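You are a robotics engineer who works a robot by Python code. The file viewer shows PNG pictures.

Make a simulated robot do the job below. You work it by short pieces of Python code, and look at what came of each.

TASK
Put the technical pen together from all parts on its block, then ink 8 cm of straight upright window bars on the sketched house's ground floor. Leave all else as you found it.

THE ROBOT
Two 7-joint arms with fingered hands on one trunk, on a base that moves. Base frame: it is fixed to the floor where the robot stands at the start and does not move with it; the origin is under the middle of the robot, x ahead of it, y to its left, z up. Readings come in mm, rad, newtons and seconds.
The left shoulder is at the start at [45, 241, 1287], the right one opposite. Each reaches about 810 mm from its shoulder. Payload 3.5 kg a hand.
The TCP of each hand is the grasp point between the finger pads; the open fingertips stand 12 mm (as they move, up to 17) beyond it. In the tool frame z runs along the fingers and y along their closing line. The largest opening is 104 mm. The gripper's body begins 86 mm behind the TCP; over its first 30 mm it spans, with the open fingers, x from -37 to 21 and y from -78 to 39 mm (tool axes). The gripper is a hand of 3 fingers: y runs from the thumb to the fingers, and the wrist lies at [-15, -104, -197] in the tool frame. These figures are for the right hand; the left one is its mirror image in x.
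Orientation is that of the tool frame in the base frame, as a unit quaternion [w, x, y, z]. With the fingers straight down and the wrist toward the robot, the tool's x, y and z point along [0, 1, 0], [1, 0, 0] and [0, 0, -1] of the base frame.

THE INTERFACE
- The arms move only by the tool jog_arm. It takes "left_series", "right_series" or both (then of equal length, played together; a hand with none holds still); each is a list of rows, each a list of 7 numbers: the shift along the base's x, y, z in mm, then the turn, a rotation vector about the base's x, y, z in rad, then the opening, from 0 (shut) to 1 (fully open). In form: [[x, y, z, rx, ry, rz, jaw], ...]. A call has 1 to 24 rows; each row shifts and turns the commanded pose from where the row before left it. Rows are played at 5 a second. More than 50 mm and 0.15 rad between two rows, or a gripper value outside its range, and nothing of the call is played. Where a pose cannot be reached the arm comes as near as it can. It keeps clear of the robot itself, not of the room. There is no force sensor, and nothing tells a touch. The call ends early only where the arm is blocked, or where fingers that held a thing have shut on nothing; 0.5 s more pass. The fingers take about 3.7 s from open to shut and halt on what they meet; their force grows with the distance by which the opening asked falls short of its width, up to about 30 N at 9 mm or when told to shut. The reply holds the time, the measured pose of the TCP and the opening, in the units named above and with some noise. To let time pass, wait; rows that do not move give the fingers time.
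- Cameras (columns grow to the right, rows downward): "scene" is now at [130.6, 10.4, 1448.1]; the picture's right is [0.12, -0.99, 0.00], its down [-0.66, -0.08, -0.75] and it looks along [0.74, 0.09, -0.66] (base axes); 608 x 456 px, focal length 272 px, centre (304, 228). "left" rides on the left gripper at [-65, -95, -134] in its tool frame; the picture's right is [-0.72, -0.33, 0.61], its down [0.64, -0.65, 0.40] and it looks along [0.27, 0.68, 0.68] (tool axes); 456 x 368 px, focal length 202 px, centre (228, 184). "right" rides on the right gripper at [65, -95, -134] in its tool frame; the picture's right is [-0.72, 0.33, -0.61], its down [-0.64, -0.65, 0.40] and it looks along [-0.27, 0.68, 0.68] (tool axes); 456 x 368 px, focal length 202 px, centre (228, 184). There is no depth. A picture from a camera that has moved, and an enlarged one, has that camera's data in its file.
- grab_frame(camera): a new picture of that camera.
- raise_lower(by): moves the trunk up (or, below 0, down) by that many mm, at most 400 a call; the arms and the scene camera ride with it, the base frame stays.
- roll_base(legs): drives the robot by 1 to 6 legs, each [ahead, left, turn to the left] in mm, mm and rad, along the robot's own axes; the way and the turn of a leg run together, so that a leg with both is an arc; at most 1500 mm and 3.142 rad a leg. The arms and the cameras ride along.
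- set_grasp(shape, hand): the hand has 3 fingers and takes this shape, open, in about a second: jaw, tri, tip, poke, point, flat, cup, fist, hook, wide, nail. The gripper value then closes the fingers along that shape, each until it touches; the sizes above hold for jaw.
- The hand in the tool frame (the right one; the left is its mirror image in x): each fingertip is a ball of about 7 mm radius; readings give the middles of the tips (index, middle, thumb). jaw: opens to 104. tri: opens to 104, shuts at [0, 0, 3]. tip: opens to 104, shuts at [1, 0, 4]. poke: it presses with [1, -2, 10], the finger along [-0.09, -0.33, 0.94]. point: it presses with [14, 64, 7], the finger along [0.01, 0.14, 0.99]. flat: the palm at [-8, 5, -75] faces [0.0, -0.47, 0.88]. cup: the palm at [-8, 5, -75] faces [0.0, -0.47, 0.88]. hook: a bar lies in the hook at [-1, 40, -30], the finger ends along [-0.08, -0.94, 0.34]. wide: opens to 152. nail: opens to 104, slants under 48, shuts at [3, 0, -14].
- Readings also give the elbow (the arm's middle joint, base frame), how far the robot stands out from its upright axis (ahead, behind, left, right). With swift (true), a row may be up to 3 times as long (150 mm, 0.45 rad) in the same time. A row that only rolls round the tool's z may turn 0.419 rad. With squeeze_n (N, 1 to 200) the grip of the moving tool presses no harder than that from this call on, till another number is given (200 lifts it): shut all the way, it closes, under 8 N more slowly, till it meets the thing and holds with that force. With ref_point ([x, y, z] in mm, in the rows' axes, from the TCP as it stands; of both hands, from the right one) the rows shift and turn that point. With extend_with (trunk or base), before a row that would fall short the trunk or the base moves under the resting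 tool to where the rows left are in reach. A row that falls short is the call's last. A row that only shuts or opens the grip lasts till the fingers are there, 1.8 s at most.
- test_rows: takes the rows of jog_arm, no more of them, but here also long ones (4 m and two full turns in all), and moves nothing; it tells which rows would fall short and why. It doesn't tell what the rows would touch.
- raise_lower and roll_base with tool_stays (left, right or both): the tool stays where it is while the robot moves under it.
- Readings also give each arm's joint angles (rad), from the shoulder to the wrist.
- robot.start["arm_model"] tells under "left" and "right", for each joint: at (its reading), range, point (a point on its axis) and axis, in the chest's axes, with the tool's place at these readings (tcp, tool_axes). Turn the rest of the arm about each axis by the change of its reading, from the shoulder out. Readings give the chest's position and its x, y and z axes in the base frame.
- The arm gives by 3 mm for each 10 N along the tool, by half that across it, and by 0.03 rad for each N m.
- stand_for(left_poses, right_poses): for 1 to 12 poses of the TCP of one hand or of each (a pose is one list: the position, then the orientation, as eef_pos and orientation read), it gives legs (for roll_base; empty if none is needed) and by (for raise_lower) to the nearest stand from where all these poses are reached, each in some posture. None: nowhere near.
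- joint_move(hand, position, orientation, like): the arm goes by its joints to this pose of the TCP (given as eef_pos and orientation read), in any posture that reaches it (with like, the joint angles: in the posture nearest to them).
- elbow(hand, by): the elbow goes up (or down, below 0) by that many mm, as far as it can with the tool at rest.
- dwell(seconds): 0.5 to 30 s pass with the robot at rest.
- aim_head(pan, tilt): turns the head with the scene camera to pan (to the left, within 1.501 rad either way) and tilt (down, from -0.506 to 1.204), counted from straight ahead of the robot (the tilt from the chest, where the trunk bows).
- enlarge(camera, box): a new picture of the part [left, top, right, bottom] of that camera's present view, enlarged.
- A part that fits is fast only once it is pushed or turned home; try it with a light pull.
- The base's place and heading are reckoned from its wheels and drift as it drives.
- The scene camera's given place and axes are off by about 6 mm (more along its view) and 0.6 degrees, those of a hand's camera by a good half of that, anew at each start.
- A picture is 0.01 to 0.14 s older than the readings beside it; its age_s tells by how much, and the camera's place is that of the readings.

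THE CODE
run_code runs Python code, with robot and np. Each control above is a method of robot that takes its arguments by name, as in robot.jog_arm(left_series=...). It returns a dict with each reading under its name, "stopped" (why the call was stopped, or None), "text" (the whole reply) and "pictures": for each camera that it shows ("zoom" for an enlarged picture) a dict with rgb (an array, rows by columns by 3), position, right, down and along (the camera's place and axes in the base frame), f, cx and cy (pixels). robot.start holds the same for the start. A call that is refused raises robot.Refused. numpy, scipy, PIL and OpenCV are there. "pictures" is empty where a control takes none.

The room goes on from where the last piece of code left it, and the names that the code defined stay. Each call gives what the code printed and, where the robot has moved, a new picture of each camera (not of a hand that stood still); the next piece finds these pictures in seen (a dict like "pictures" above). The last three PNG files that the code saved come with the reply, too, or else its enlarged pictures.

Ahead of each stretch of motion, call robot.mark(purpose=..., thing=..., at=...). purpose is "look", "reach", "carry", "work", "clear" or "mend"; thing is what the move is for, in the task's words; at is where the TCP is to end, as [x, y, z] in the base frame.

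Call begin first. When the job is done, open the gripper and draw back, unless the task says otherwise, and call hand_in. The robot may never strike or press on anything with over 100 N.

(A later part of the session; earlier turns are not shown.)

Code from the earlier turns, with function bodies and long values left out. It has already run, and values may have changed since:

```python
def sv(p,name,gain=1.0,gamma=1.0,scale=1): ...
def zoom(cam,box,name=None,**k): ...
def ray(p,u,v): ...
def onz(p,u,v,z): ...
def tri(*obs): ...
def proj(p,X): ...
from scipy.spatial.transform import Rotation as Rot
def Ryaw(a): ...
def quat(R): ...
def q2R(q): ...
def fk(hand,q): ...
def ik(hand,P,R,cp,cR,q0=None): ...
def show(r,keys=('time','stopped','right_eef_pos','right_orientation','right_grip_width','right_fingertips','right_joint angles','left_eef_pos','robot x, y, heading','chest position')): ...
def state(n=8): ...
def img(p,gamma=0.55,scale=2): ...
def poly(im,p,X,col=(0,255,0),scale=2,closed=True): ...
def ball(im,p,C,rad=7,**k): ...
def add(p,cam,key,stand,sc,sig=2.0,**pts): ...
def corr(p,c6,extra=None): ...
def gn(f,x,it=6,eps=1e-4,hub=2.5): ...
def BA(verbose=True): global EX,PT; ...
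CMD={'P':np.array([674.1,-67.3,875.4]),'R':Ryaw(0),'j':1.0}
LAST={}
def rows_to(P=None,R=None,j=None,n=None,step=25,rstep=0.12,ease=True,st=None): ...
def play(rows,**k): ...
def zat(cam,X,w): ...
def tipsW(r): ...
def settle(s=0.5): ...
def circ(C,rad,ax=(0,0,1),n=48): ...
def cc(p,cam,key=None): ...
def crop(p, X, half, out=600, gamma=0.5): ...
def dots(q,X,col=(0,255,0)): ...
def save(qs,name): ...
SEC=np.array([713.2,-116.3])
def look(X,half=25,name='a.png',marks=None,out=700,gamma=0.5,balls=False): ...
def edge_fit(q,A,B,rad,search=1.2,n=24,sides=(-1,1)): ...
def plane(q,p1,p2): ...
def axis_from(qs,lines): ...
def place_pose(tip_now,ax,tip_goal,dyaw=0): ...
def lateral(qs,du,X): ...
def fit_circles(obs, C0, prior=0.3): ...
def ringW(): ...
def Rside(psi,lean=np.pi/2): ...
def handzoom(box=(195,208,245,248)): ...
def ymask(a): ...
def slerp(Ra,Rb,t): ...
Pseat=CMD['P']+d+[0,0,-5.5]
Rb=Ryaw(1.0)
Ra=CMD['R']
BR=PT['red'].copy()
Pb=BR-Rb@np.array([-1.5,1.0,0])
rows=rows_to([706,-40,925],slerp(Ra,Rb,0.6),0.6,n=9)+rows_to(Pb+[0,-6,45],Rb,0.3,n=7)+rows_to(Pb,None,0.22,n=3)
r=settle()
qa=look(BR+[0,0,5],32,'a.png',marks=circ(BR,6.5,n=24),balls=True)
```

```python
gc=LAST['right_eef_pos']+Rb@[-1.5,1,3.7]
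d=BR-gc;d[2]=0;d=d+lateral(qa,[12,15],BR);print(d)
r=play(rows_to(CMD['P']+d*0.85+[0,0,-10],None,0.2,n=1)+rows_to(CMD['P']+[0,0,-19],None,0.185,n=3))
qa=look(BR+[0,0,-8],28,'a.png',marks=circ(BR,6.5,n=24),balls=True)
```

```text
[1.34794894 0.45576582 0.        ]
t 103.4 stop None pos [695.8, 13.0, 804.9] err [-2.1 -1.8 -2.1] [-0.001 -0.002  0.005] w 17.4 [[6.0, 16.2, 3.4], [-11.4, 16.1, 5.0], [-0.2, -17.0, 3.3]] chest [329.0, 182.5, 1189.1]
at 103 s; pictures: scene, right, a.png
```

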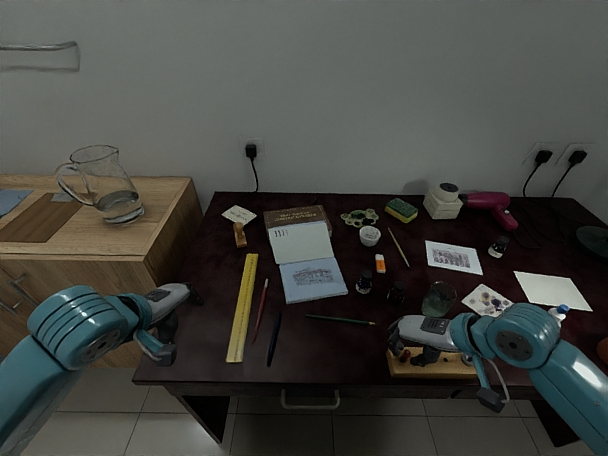

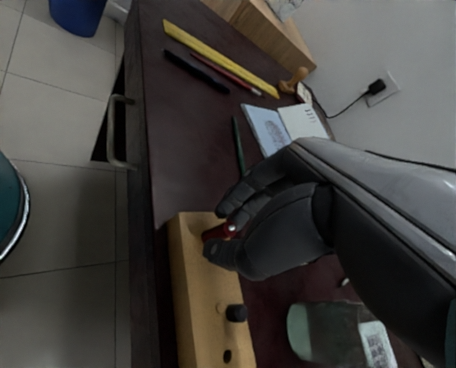

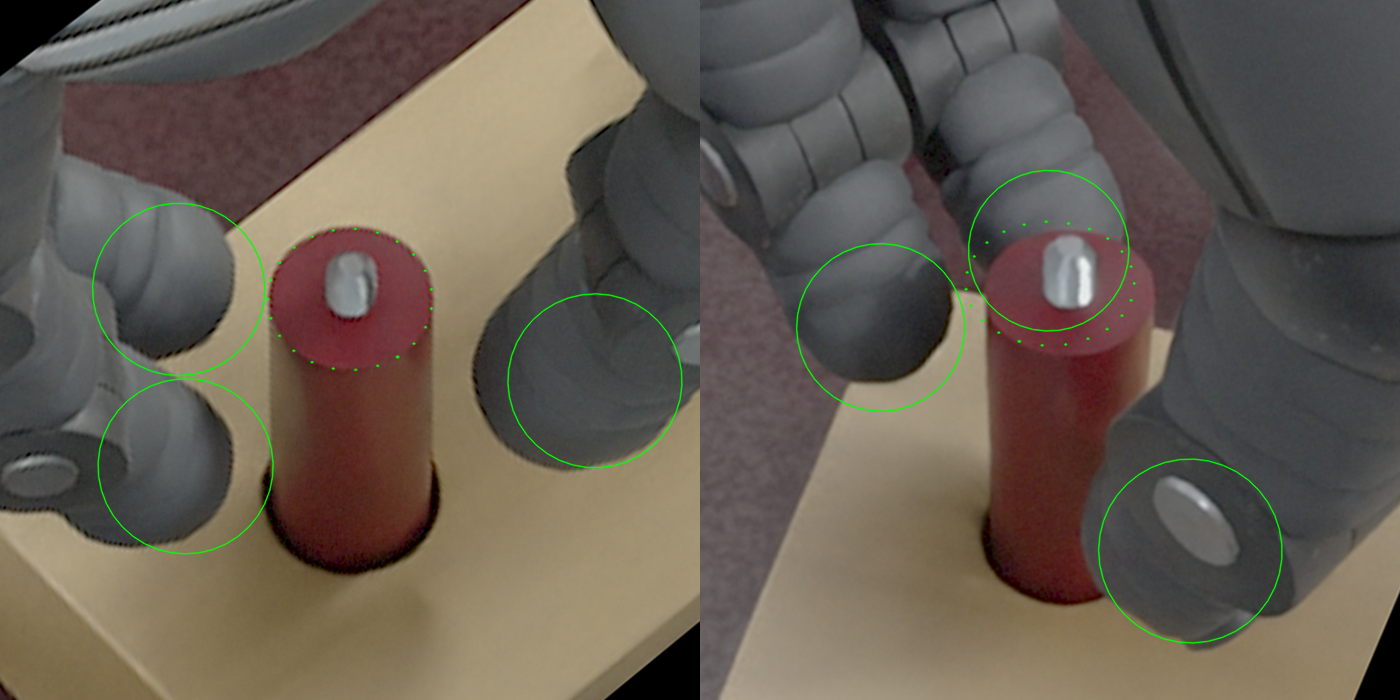

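```python
d=lateral(qa,[4,13],BR);print(d)
r=play(rows_to(CMD['P']+d,None,0.15,n=1)+rows_to(j=0,n=1),squeeze_n=12)
r=settle()
qa=look(BR+[0,0,-8],28,'a.png',marks=circ(BR,6.5,n=24),balls=False)
BX=(185,200,260,260);HZ=[handzoom(BX)]
```

```text
[ 0.63094867 -0.83383522  0.        ]
t 105.1 stop None pos [698.1, 14.1, 805.3] err [-0.4  0.1 -1.7] [-0.001 -0.002  0.005] w 4.6 [[7.3, 9.4, 3.5], [-11.4, 6.8, 4.9], [-1.8, -10.3, 2.9]] chest [329.0, 182.5, 1189.0]
settled [698.1, 14.2, 805.2] err [-0.4  0.2 -1.8] [-0.001 -0.002  0.005] w 4.1 [[7.3, 9.4, 3.5], [-11.4, 6.8, 4.9], [-0.5, -10.7, 3.1]]
at 106 s; pictures: scene, right, a.png
```

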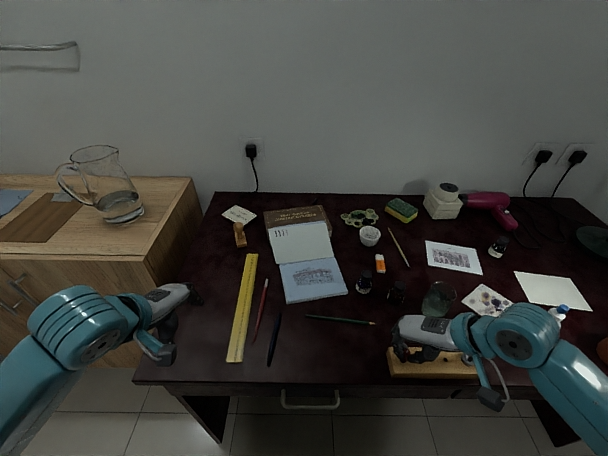

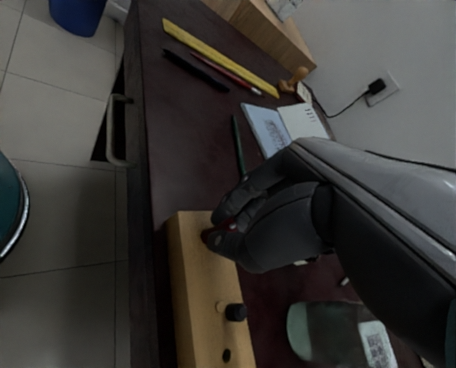

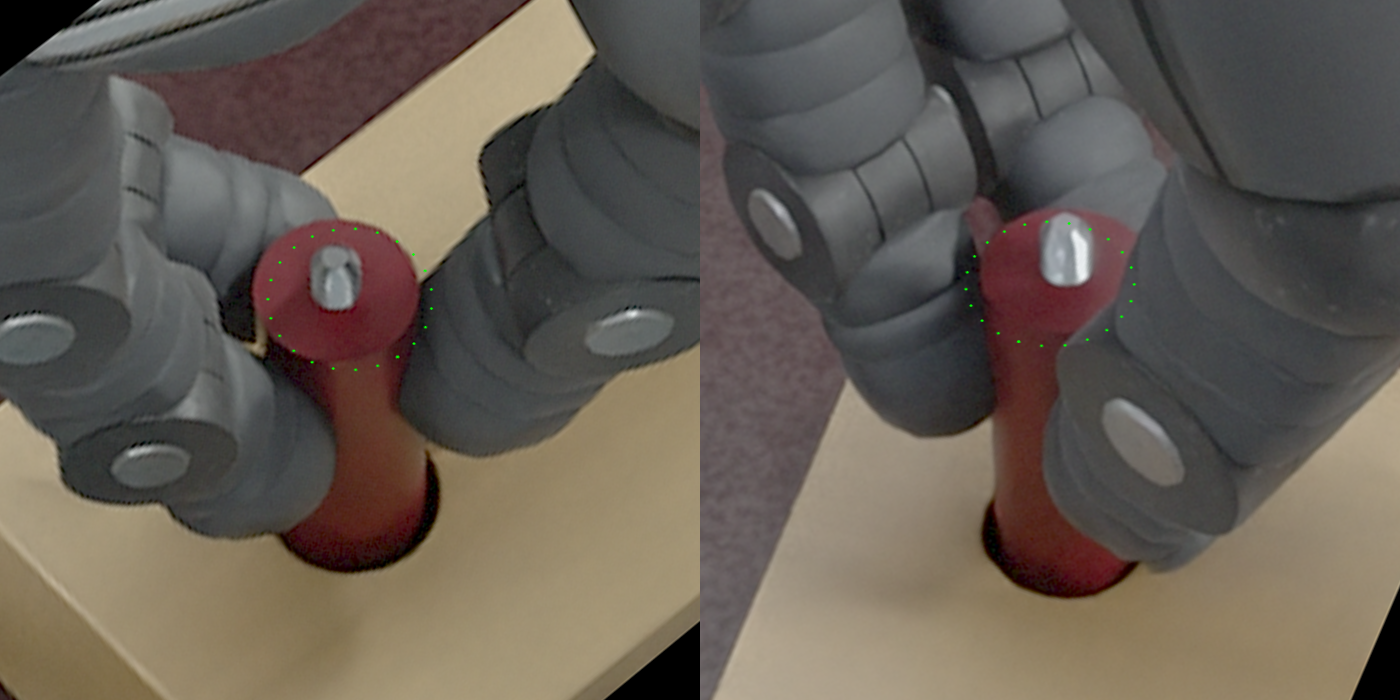

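```python
robot.mark(purpose='carry',thing='red barrel over the cartridge onto the section',at=[712,-117,872])
r=play(rows_to(CMD['P']+[-0.4,-0.5,32],n=4,ease=False)+rows_to(CMD['P']+[0,0,14],n=1));HZ.append(handzoom(BX))
qb=look(BR+[0,0,18],32,'b.png')
r=settle(0.7);HZ.append(handzoom(BX))
qa=look(BR+[0,0,18],32,'a.png')
```

```text
t 107.0 stop None pos [698.9, 11.3, 852.7] err [ 0.8 -2.2 -0.3] [ 0.001 -0.004  0.005] w 3.1 [[7.0, 7.5, 3.9], [-11.7, 6.6, 3.5], [-0.5, -10.7, 3.1]] chest [329.1, 182.6, 1188.8]
settled [698.8, 11.4, 852.4] err [ 0.7 -2.1 -0.6] [-0.001 -0.002  0.005] w 3.6 [[6.5, 9.5, 3.6], [-11.5, 6.6, 3.8], [0.2, -11.1, 3.0]]
at 108 s; pictures: scene, right, b.png, a.png
```

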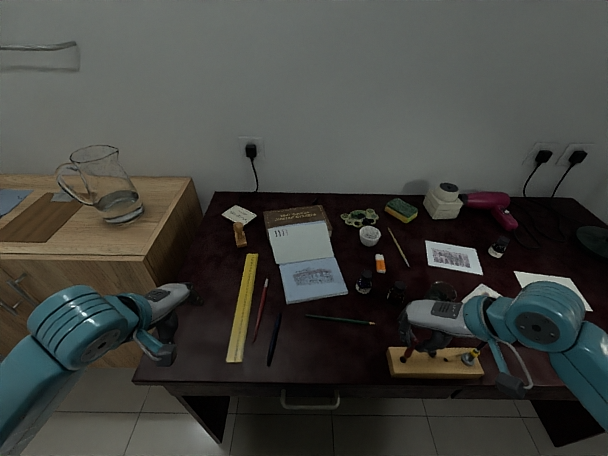

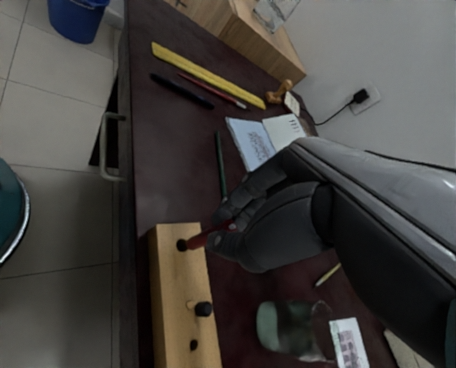

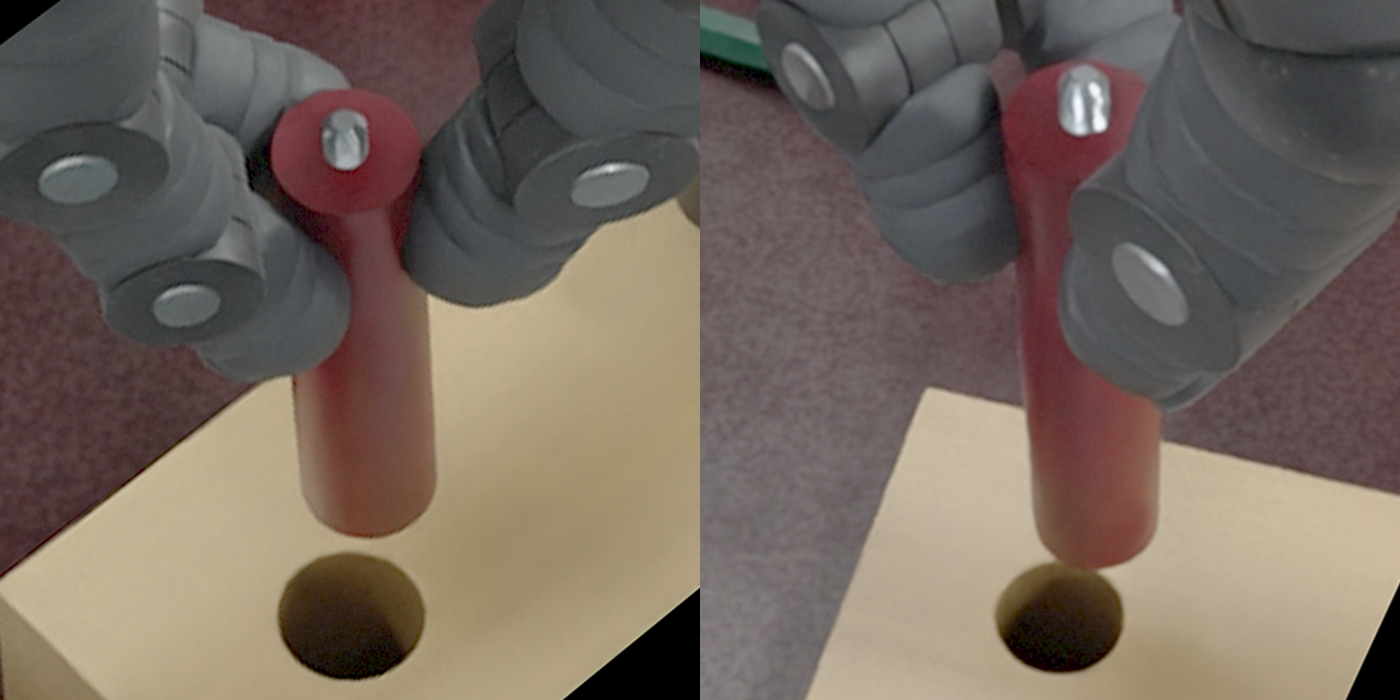

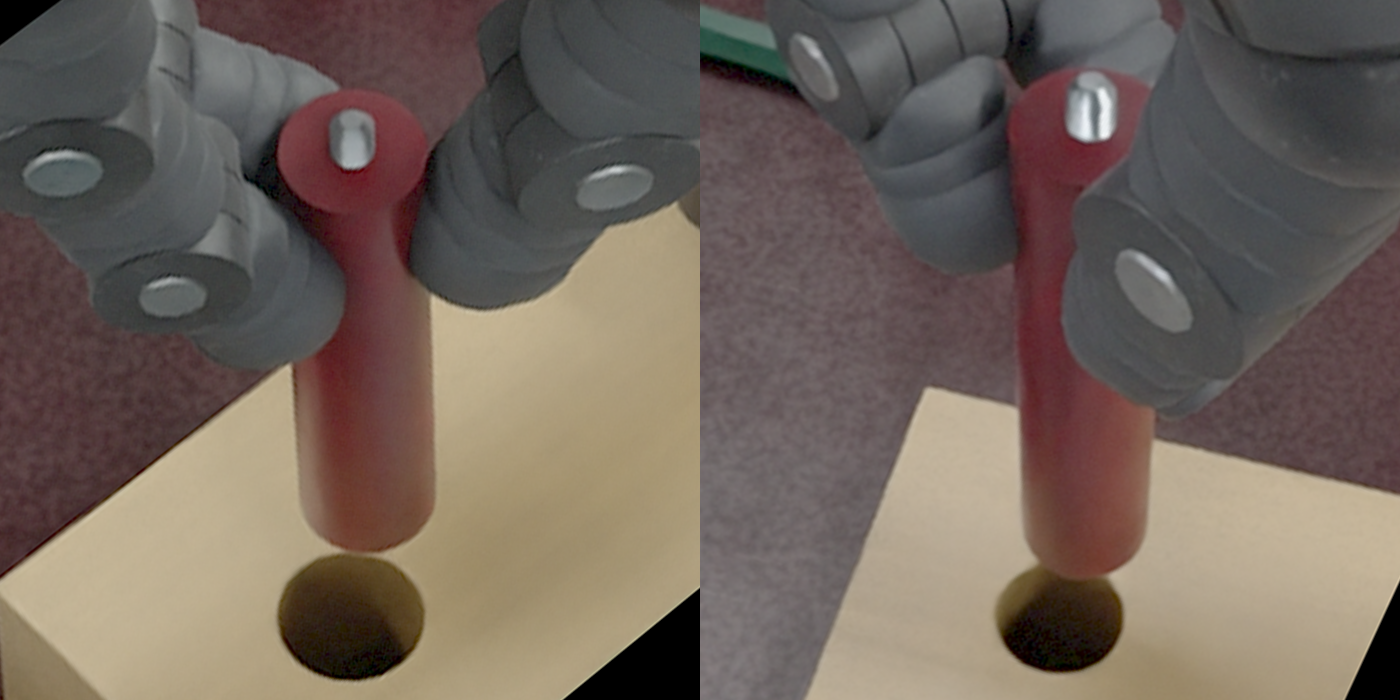

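```python
r=settle(0.8)
qa=look(BR+[0,0,18],32,'a.png')
```

```text
settled [698.8, 11.4, 852.4] err [ 0.7 -2.1 -0.6] [-0.001 -0.002  0.005] w 3.0 [[6.5, 9.5, 3.6], [-11.5, 6.6, 3.8], [0.5, -10.0, 2.6]]
at 109 s; pictures: scene, a.png
```

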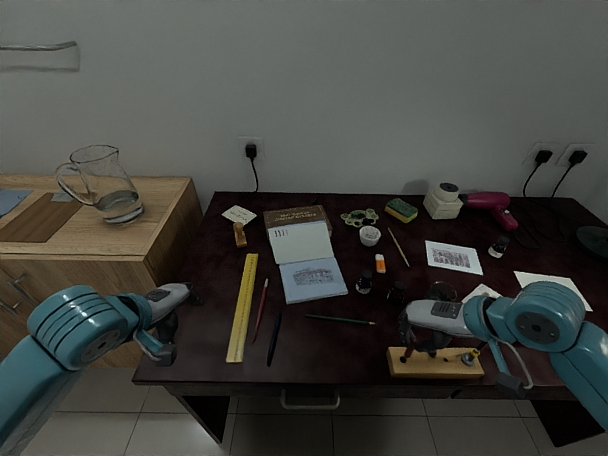

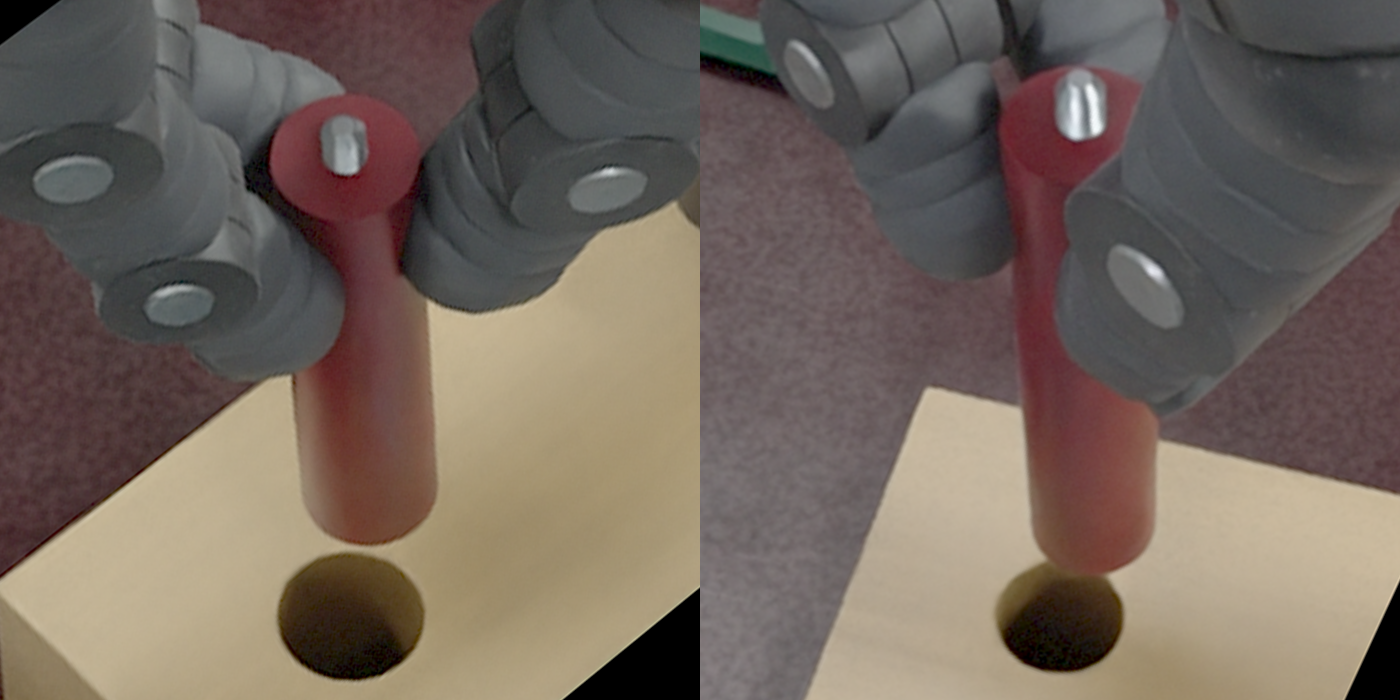

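```python
ax,at=axis_from(qa,[((346,158),(370,486)),((382,126),(393,520))]);print(ax)
top=tri((qa[0],345,158),(qa[1],381,126));bot=tri((qa[0],370,486),(qa[1],394,520));print(top,bot)
zb=bot[0][2]
P,R=place_pose(at(zb),ax,[713.4,-117.2,882],0.25);print(P)
Ra=CMD['R']
r=play(rows_to([703,-25,P[2]-8],slerp(Ra,R,0.4),n=3)+rows_to([709,-85,P[2]+8],R,n=2)+rows_to(P,n=2))
qa=look([*SEC,900],36,'a.png')
```

```text
[0.01154367 0.03928306 1.        ]
(array([701.4,  13. , 859.5]), [0.2, 0.2]) (array([700.8,  10.6, 800.8]), [0.3, 0.3])
[ 710.48734563 -116.88119582  934.16874395]
t 110.3 stop None pos [709.7, -116.4, 932.7] err [-0.8  0.5 -1.5] [ 0.001 -0.001  0.001] w 3.0 [[6.7, 8.0, 3.6], [-11.5, 6.6, 3.8], [0.5, -10.0, 2.6]] chest [328.9, 182.3, 1188.8]
at 110 s; pictures: scene, right, a.png
```

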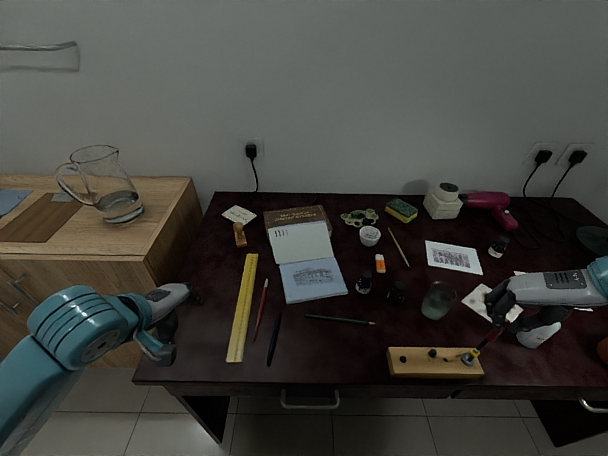

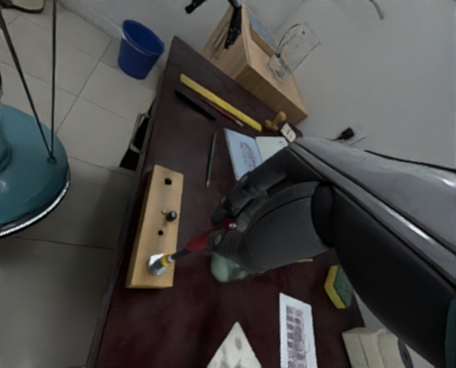

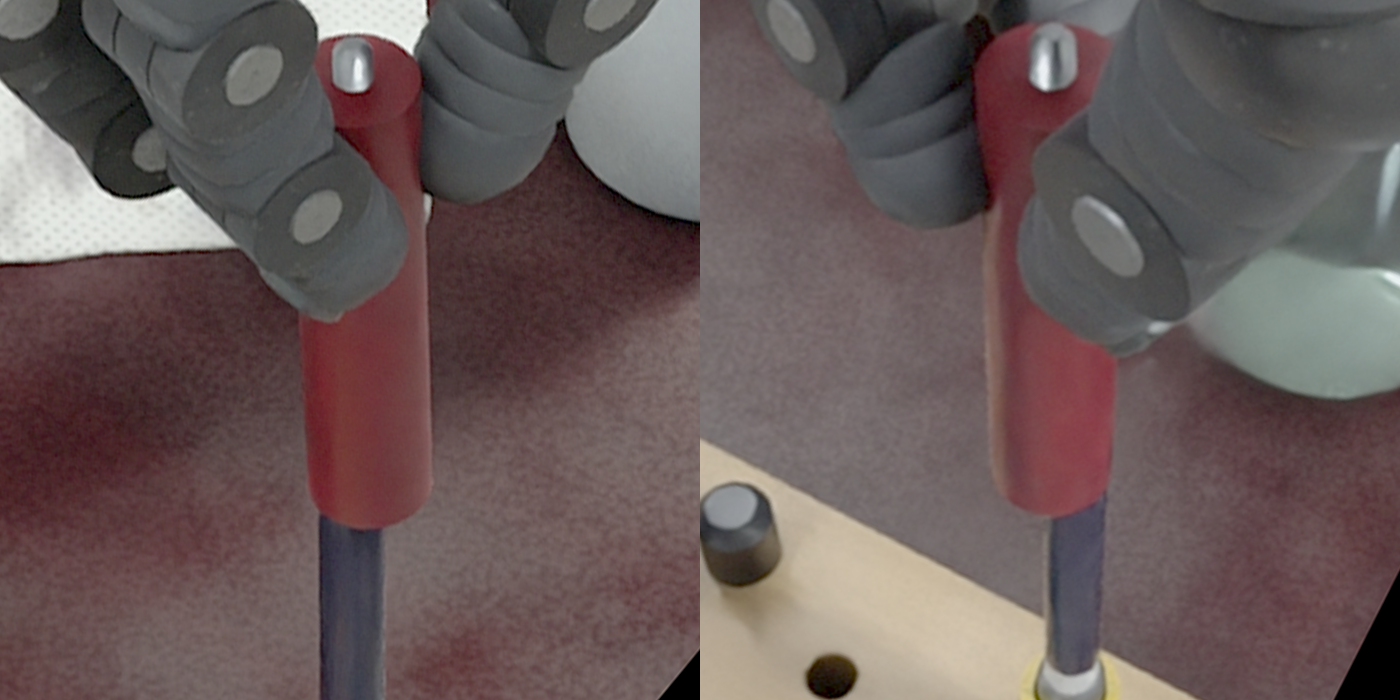

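```python
r=settle()
qa=look([*SEC,900],36,'a.png')
```

```text
settled [709.6, -115.8, 931.0] err [-0.9  1.1 -3.2] [-0.001 -0.001  0.001] w 3.0 [[6.7, 8.0, 3.6], [-11.5, 6.6, 3.8], [0.5, -10.0, 2.6]]
at 111 s; pictures: scene, a.png
```

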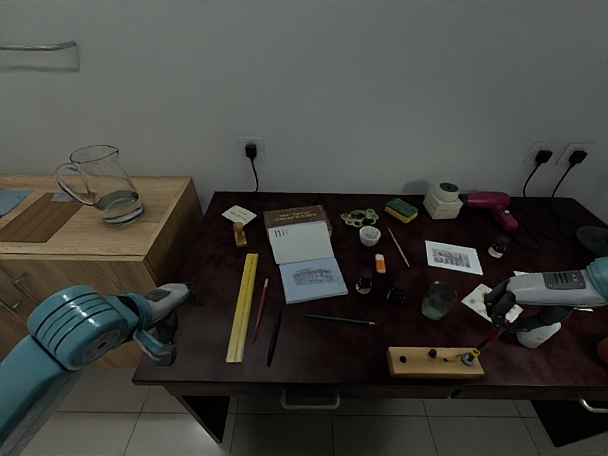

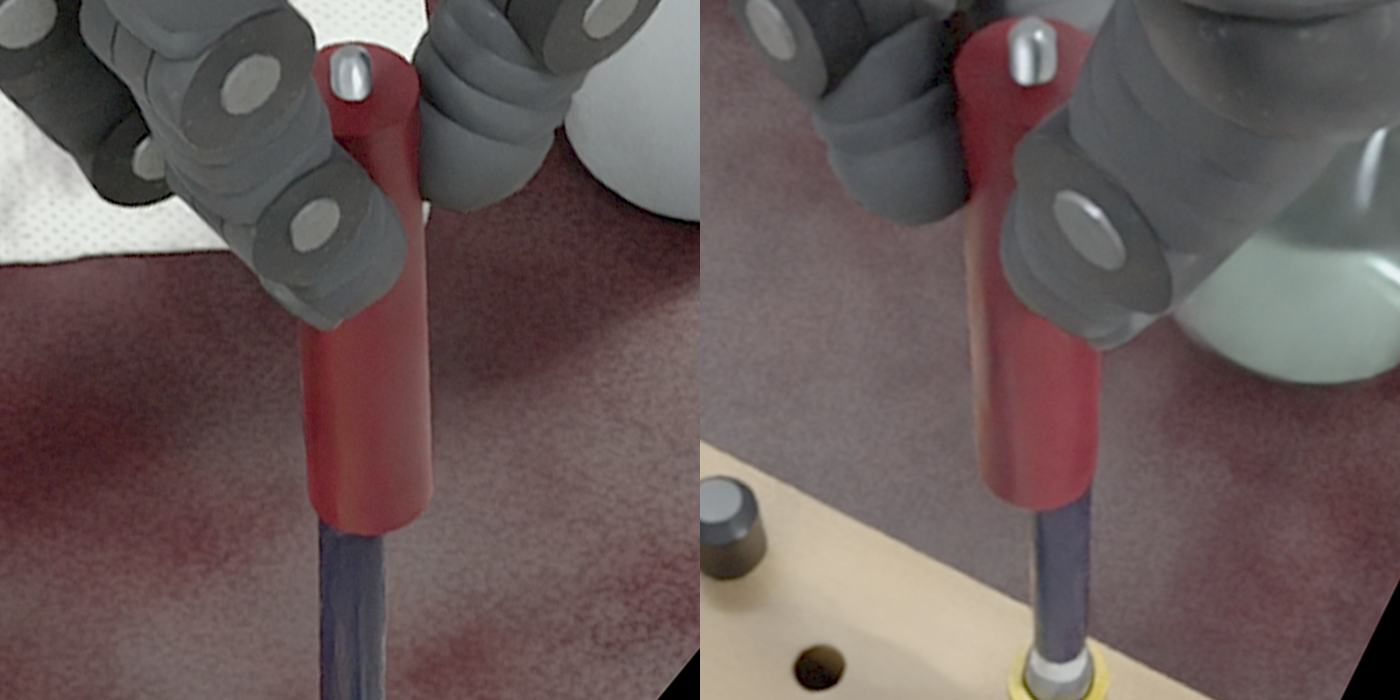

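```python
ax,at=axis_from(qa,[((351,86),(371,490)),((332,72),(336,462))]);print(ax,at(881))
axc,atc=axis_from(qa,[((351.5,540),(353,690)),((362.5,520),(360,660))]);print(axc,atc(875))
bot=tri((qa[0],371,490),(qa[1],336,462));print(bot)
g=atc(875);g[2]=bot[0][2]-1.5
P,R=place_pose(at(bot[0][2]),ax,g);print(P-CMD['P'])
r=play(rows_to(P,R,n=2))
qa=look([*SEC,890],36,'a.png')
```

```text
[0.02875623 0.02095436 1.        ] [ 710.41499943 -116.42500432  881.        ]
[0.00815728 0.00096274 1.        ] [ 714.09780968 -117.50350469  875.        ]
(array([ 710.5, -116.1,  881. ]), [0.5, 0.5])
[ 2.24635945 -2.12522685 -1.54193782]
t 111.6 stop None pos [711.5, -118.1, 931.2] err [-1.2  0.9 -1.4] [-0.004 -0.002  0.003] w 3.0 [[6.7, 8.0, 3.6], [-11.5, 6.6, 3.8], [0.5, -10.0, 2.6]] chest [329.0, 182.5, 1188.8]
at 112 s; pictures: scene, a.png
```

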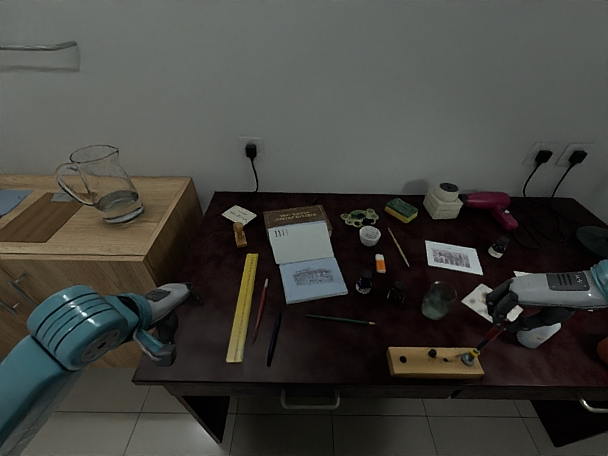

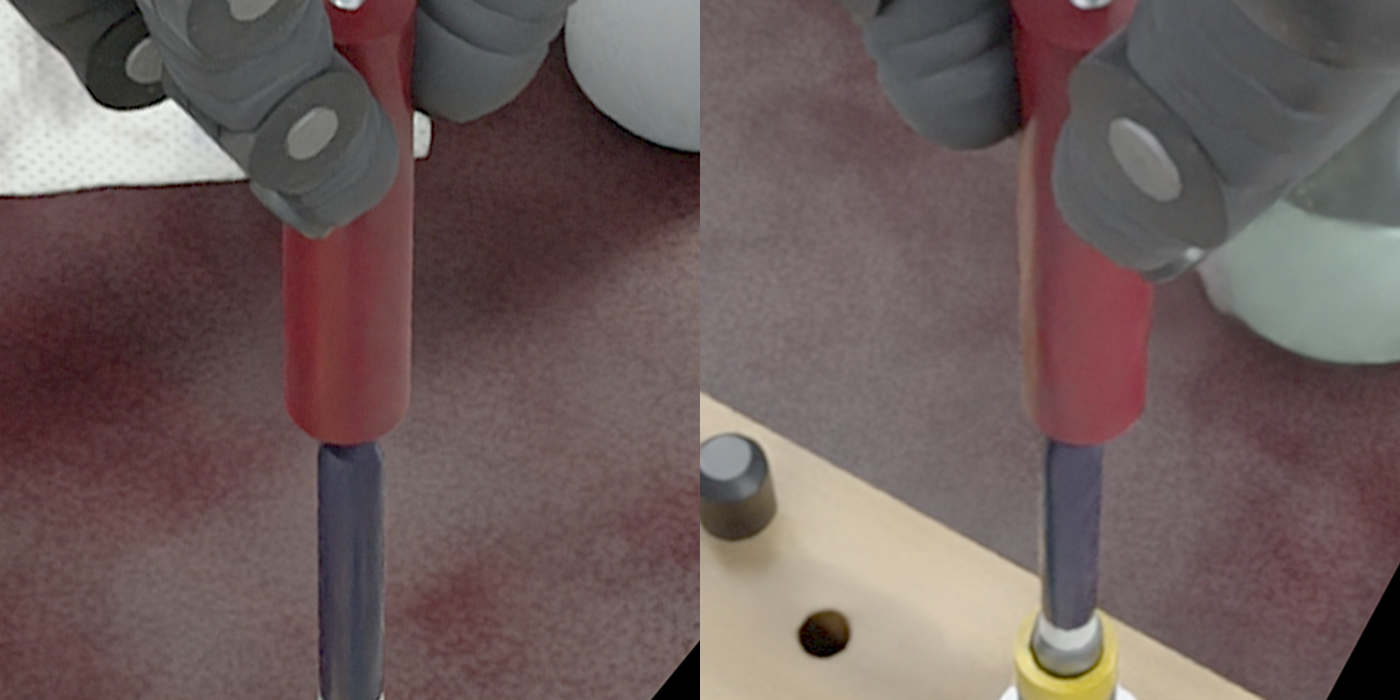

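```python
d=lateral(qa,[3.5,-8.5],[*SEC,880]);print(d)
r=play(rows_to(CMD['P']+d+[0,0,-3],n=1)+rows_to(CMD['P']+[0,0,-12],n=3))
qa=look([*SEC,875],42,'a.png')
```

```text
[-0.88595748  0.45981365  0.        ]
t 112.7 stop None pos [712.5, -118.0, 915.9] err [ 0.7  0.5 -1.7] [-0.004 -0.002  0.003] w 3.0 [[6.7, 8.0, 3.6], [-11.5, 6.6, 3.8], [0.5, -10.0, 2.6]] chest [329.1, 182.5, 1188.8]
at 113 s; pictures: scene, right, a.png
```

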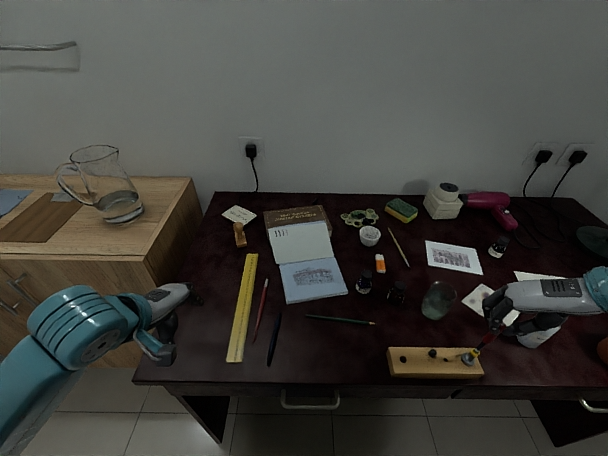

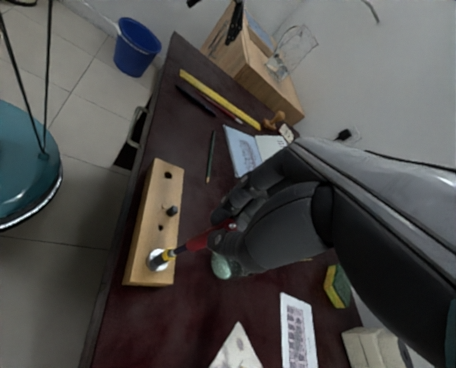

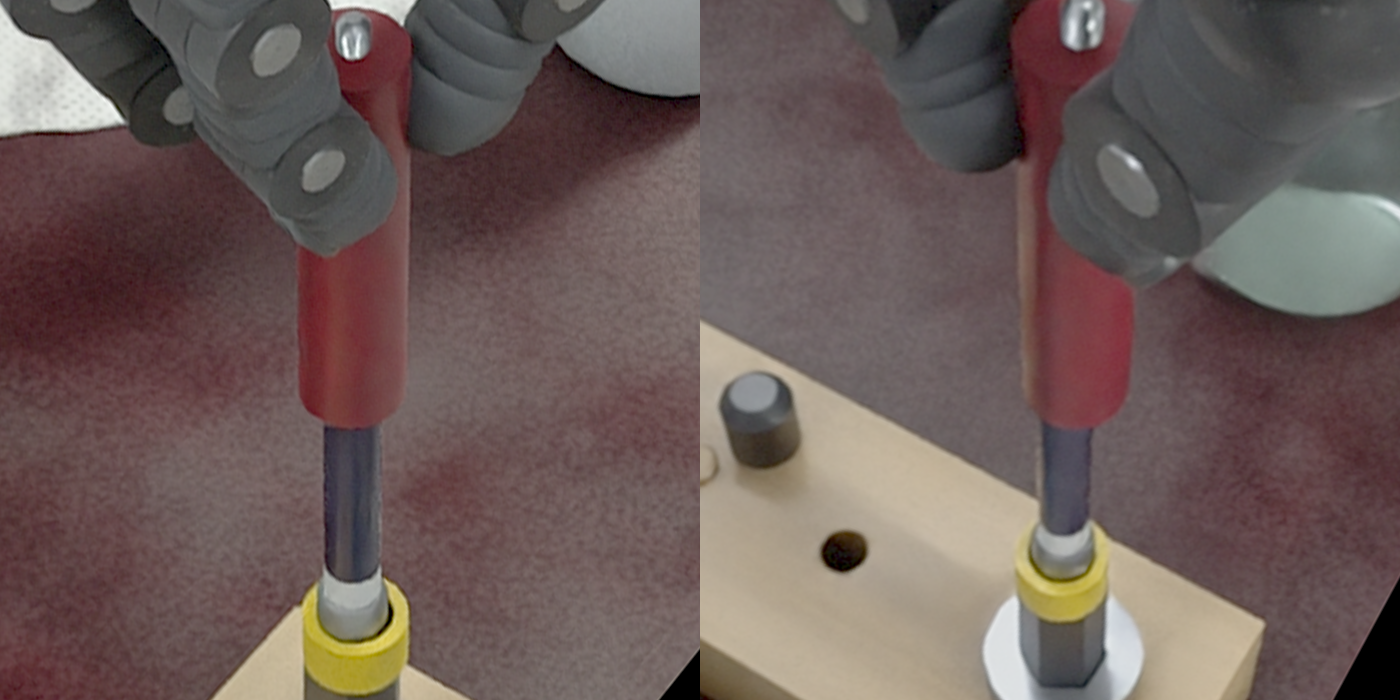

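```python
d=lateral(qa,[0,-9],[*SEC,867]);print(d)
r=play(rows_to(CMD['P']+d+[0,0,-8],n=1)+rows_to(CMD['P']+[0,0,-25],n=4))
qa=look([*SEC,838],24,'a.png')
```

```text
[-0.73493437  0.84026671  0.        ]
t 114.0 stop None pos [710.9, -116.6, 883.7] err [-0.2  1.1 -0.9] [-0.004 -0.002  0.003] w 4.7 [[5.3, 9.0, 3.6], [-10.7, 6.9, 3.3], [-0.1, -10.3, 3.2]] chest [329.0, 182.5, 1188.8]
at 114 s; pictures: scene, right, a.png
```

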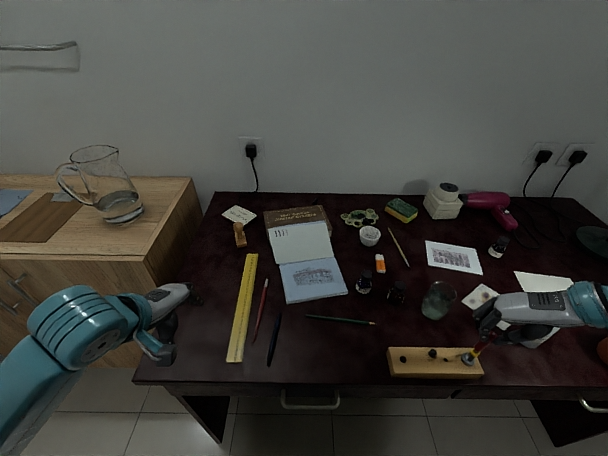

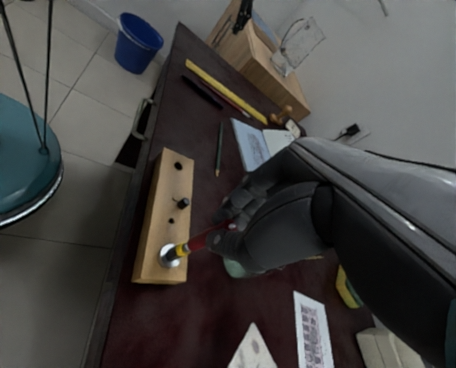

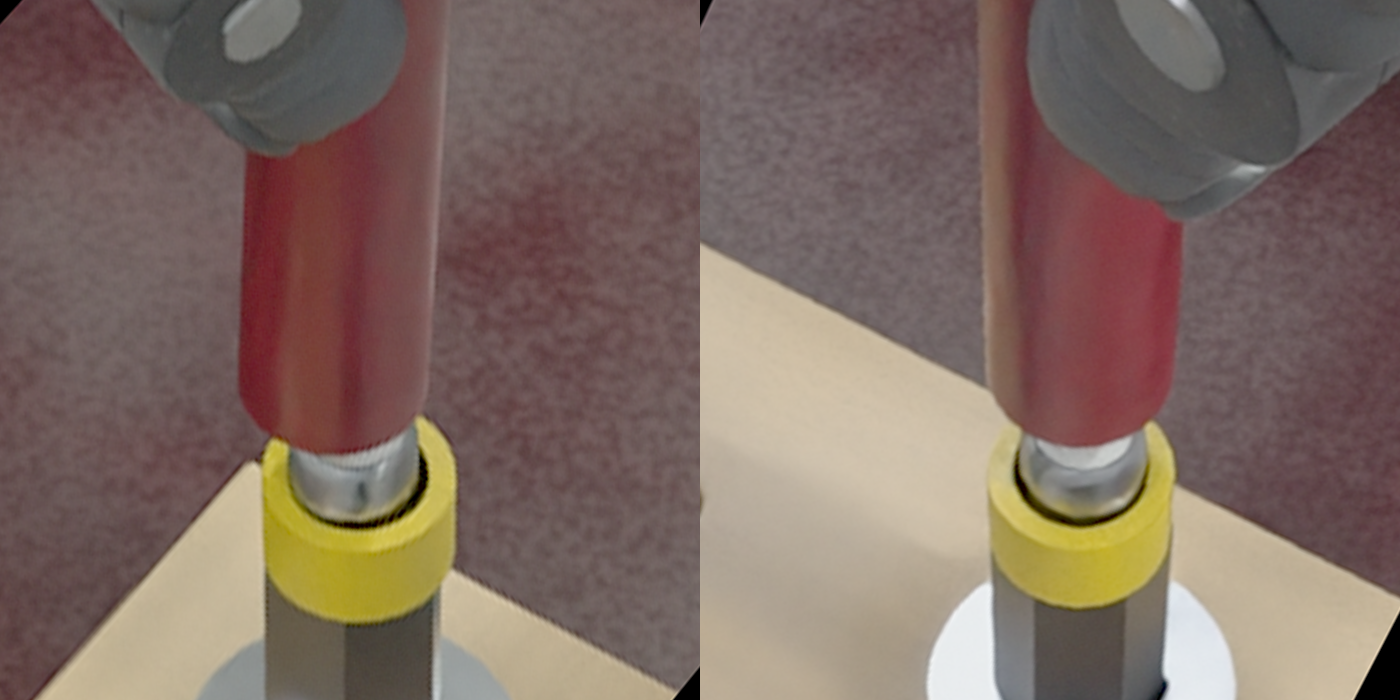

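```python
ax,at=axis_from(qa,[((343.5,160),(333.5,380)),((383,220),(380.5,370))]);print(ax,at(834.7))
d=lateral(qa,[20.5,3.5],[*SEC,834]);print(d)
P,R=place_pose(at(834.7),ax,at(834.7)+d+[0,0,-3]);print(P-CMD['P'])
r=play(rows_to(P,R,n=2))
qa=look([*SEC,838],24,'a.png')
```

```text
[-0.02322042 -0.01879708  1.        ] [ 715.44744441 -117.25774484  834.7       ]
[-0.95765032 -1.05028897  0.        ]
[ 0.18055502 -0.12890444 -2.92867112]
t 114.9 stop None pos [711.4, -118.1, 878.9] err [ 0.1 -0.3 -2.8] [ 0.004 -0.005  0.001] w 4.7 [[5.3, 9.0, 3.6], [-10.7, 6.9, 3.3], [-0.1, -10.3, 3.2]] chest [329.0, 182.5, 1188.8]
at 115 s; pictures: scene, right, a.png
```

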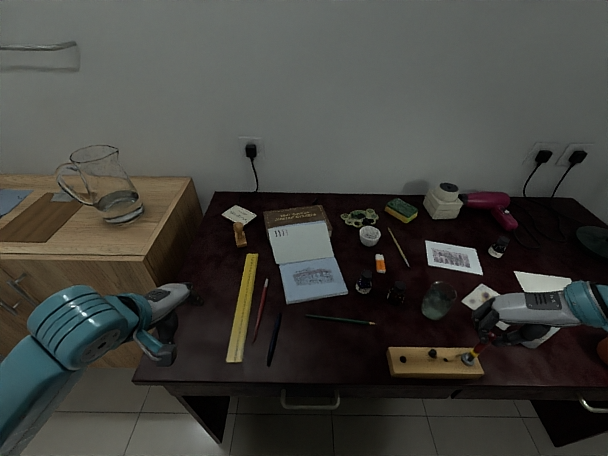

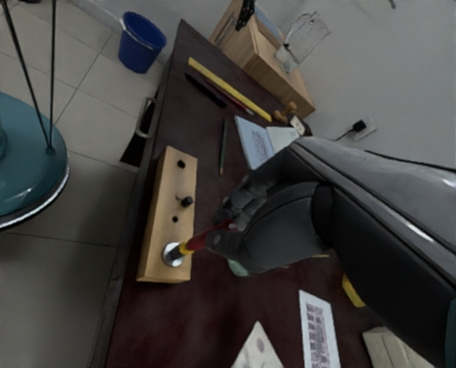

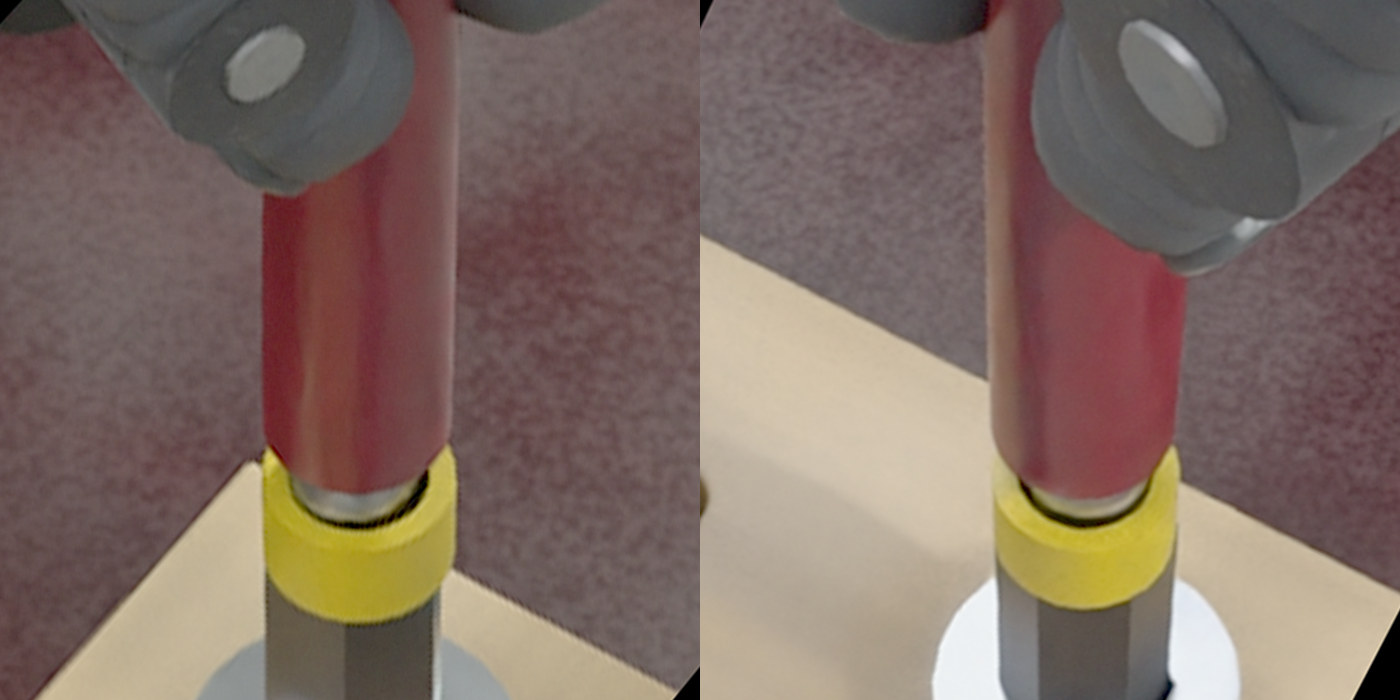

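```python
robot.mark(purpose='work',thing='push the red barrel home on the section',at=[711.5,-118,872])
d=lateral(qa,[-3,3],[*SEC,830])
Pseat=CMD['P']+d+[0,0,-6.5]
r=play(rows_to(Pseat+[0,0,-1],n=3,ease=False))
qa=look([*SEC,838],24,'a.png')
```

```text
t 116.0 stop None pos [711.7, -116.3, 874.9] err [0.1 1.6 0.7] [ 0.003 -0.009  0.001] w 3.3 [[6.0, 9.3, 3.5], [-11.1, 6.8, 3.6], [0.2, -9.8, 3.0]] chest [328.5, 182.8, 1188.9]
at 116 s; pictures: scene, right, a.png
```

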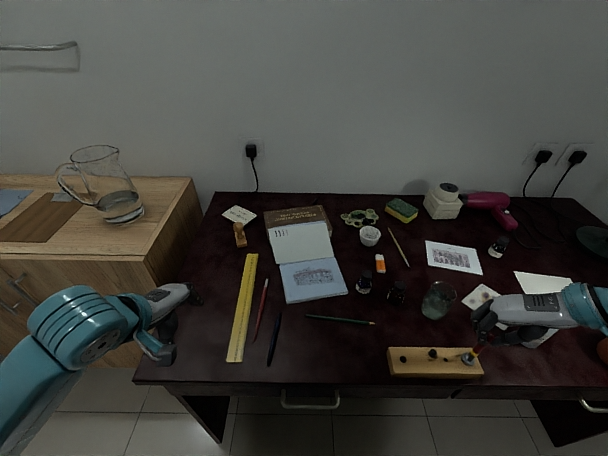

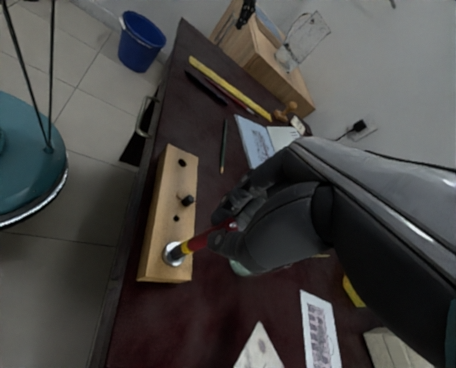

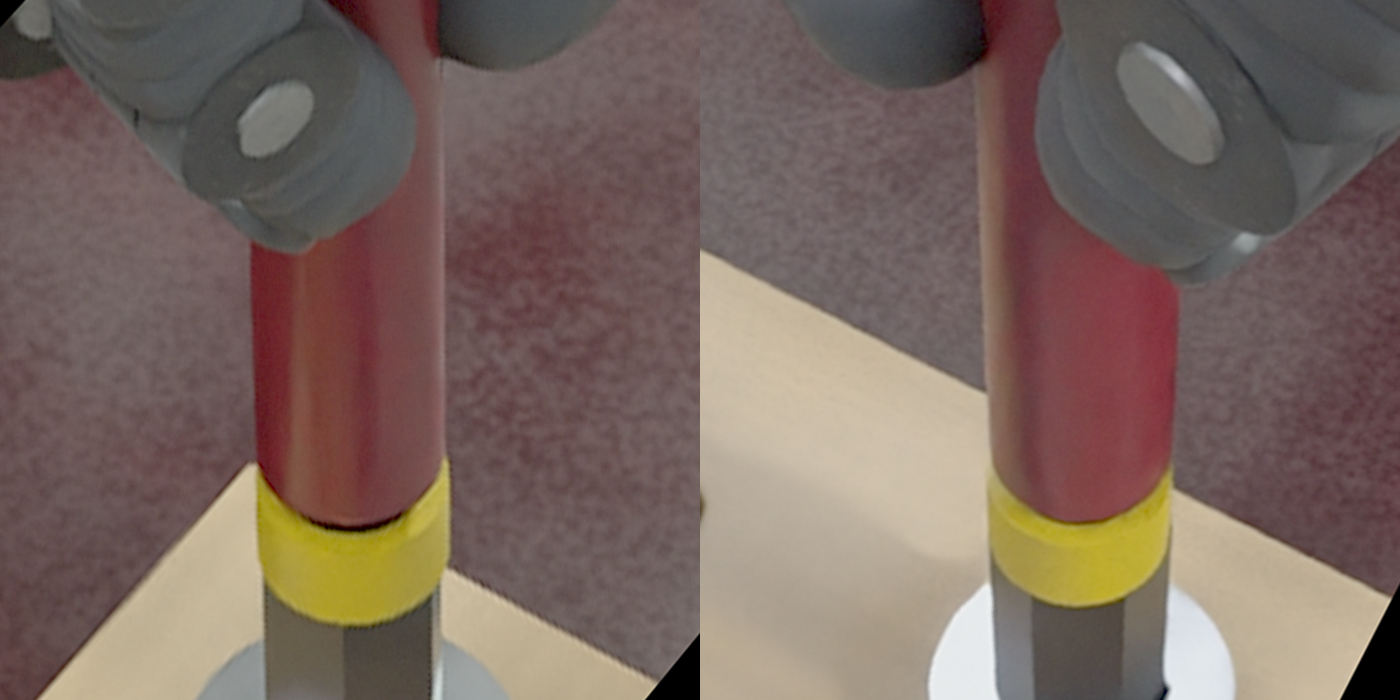

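```python
def turn_rows(da,dz=0,off=(-1.8,0.5,3.5),step=0.125):
    n=int(np.ceil(abs(da)/step));off=np.array(off,float);A=CMD['P']+CMD['R']@off;R0_=CMD['R'];rows=[]
    for i in range(1,n+1):
        R=Rot.from_rotvec([0,0,da*i/n]).as_matrix()@R0_
        rows+=rows_to(A+[0,0,dz*i/n]-R@off,R,n=1)
    return rows
def yaw(): y=CMD['R'][:,1];return np.arctan2(y[1],y[0])
robot.mark(purpose='work',thing='screw the red barrel onto the section',at=[712,-115,872])
qb=look([*SEC,824],12,'b.png')
r=play(turn_rows(-1.0,-0.4));print(yaw())
qa=look([*SEC,824],12,'a.png')
qc=look([*SEC,845],45,'c.png')
```

```text
t 118.2 stop None pos [713.3, -116.3, 874.3] err [ 0.9 -0.   0.5] [-0.    -0.006  0.005] w 4.3 [[5.8, 7.7, 4.1], [-11.1, 6.8, 3.6], [0.2, -9.8, 3.0]] chest [328.7, 182.7, 1188.8]
0.24998906713259583
at 118 s; pictures: scene, right, b.png, a.png, c.png
```

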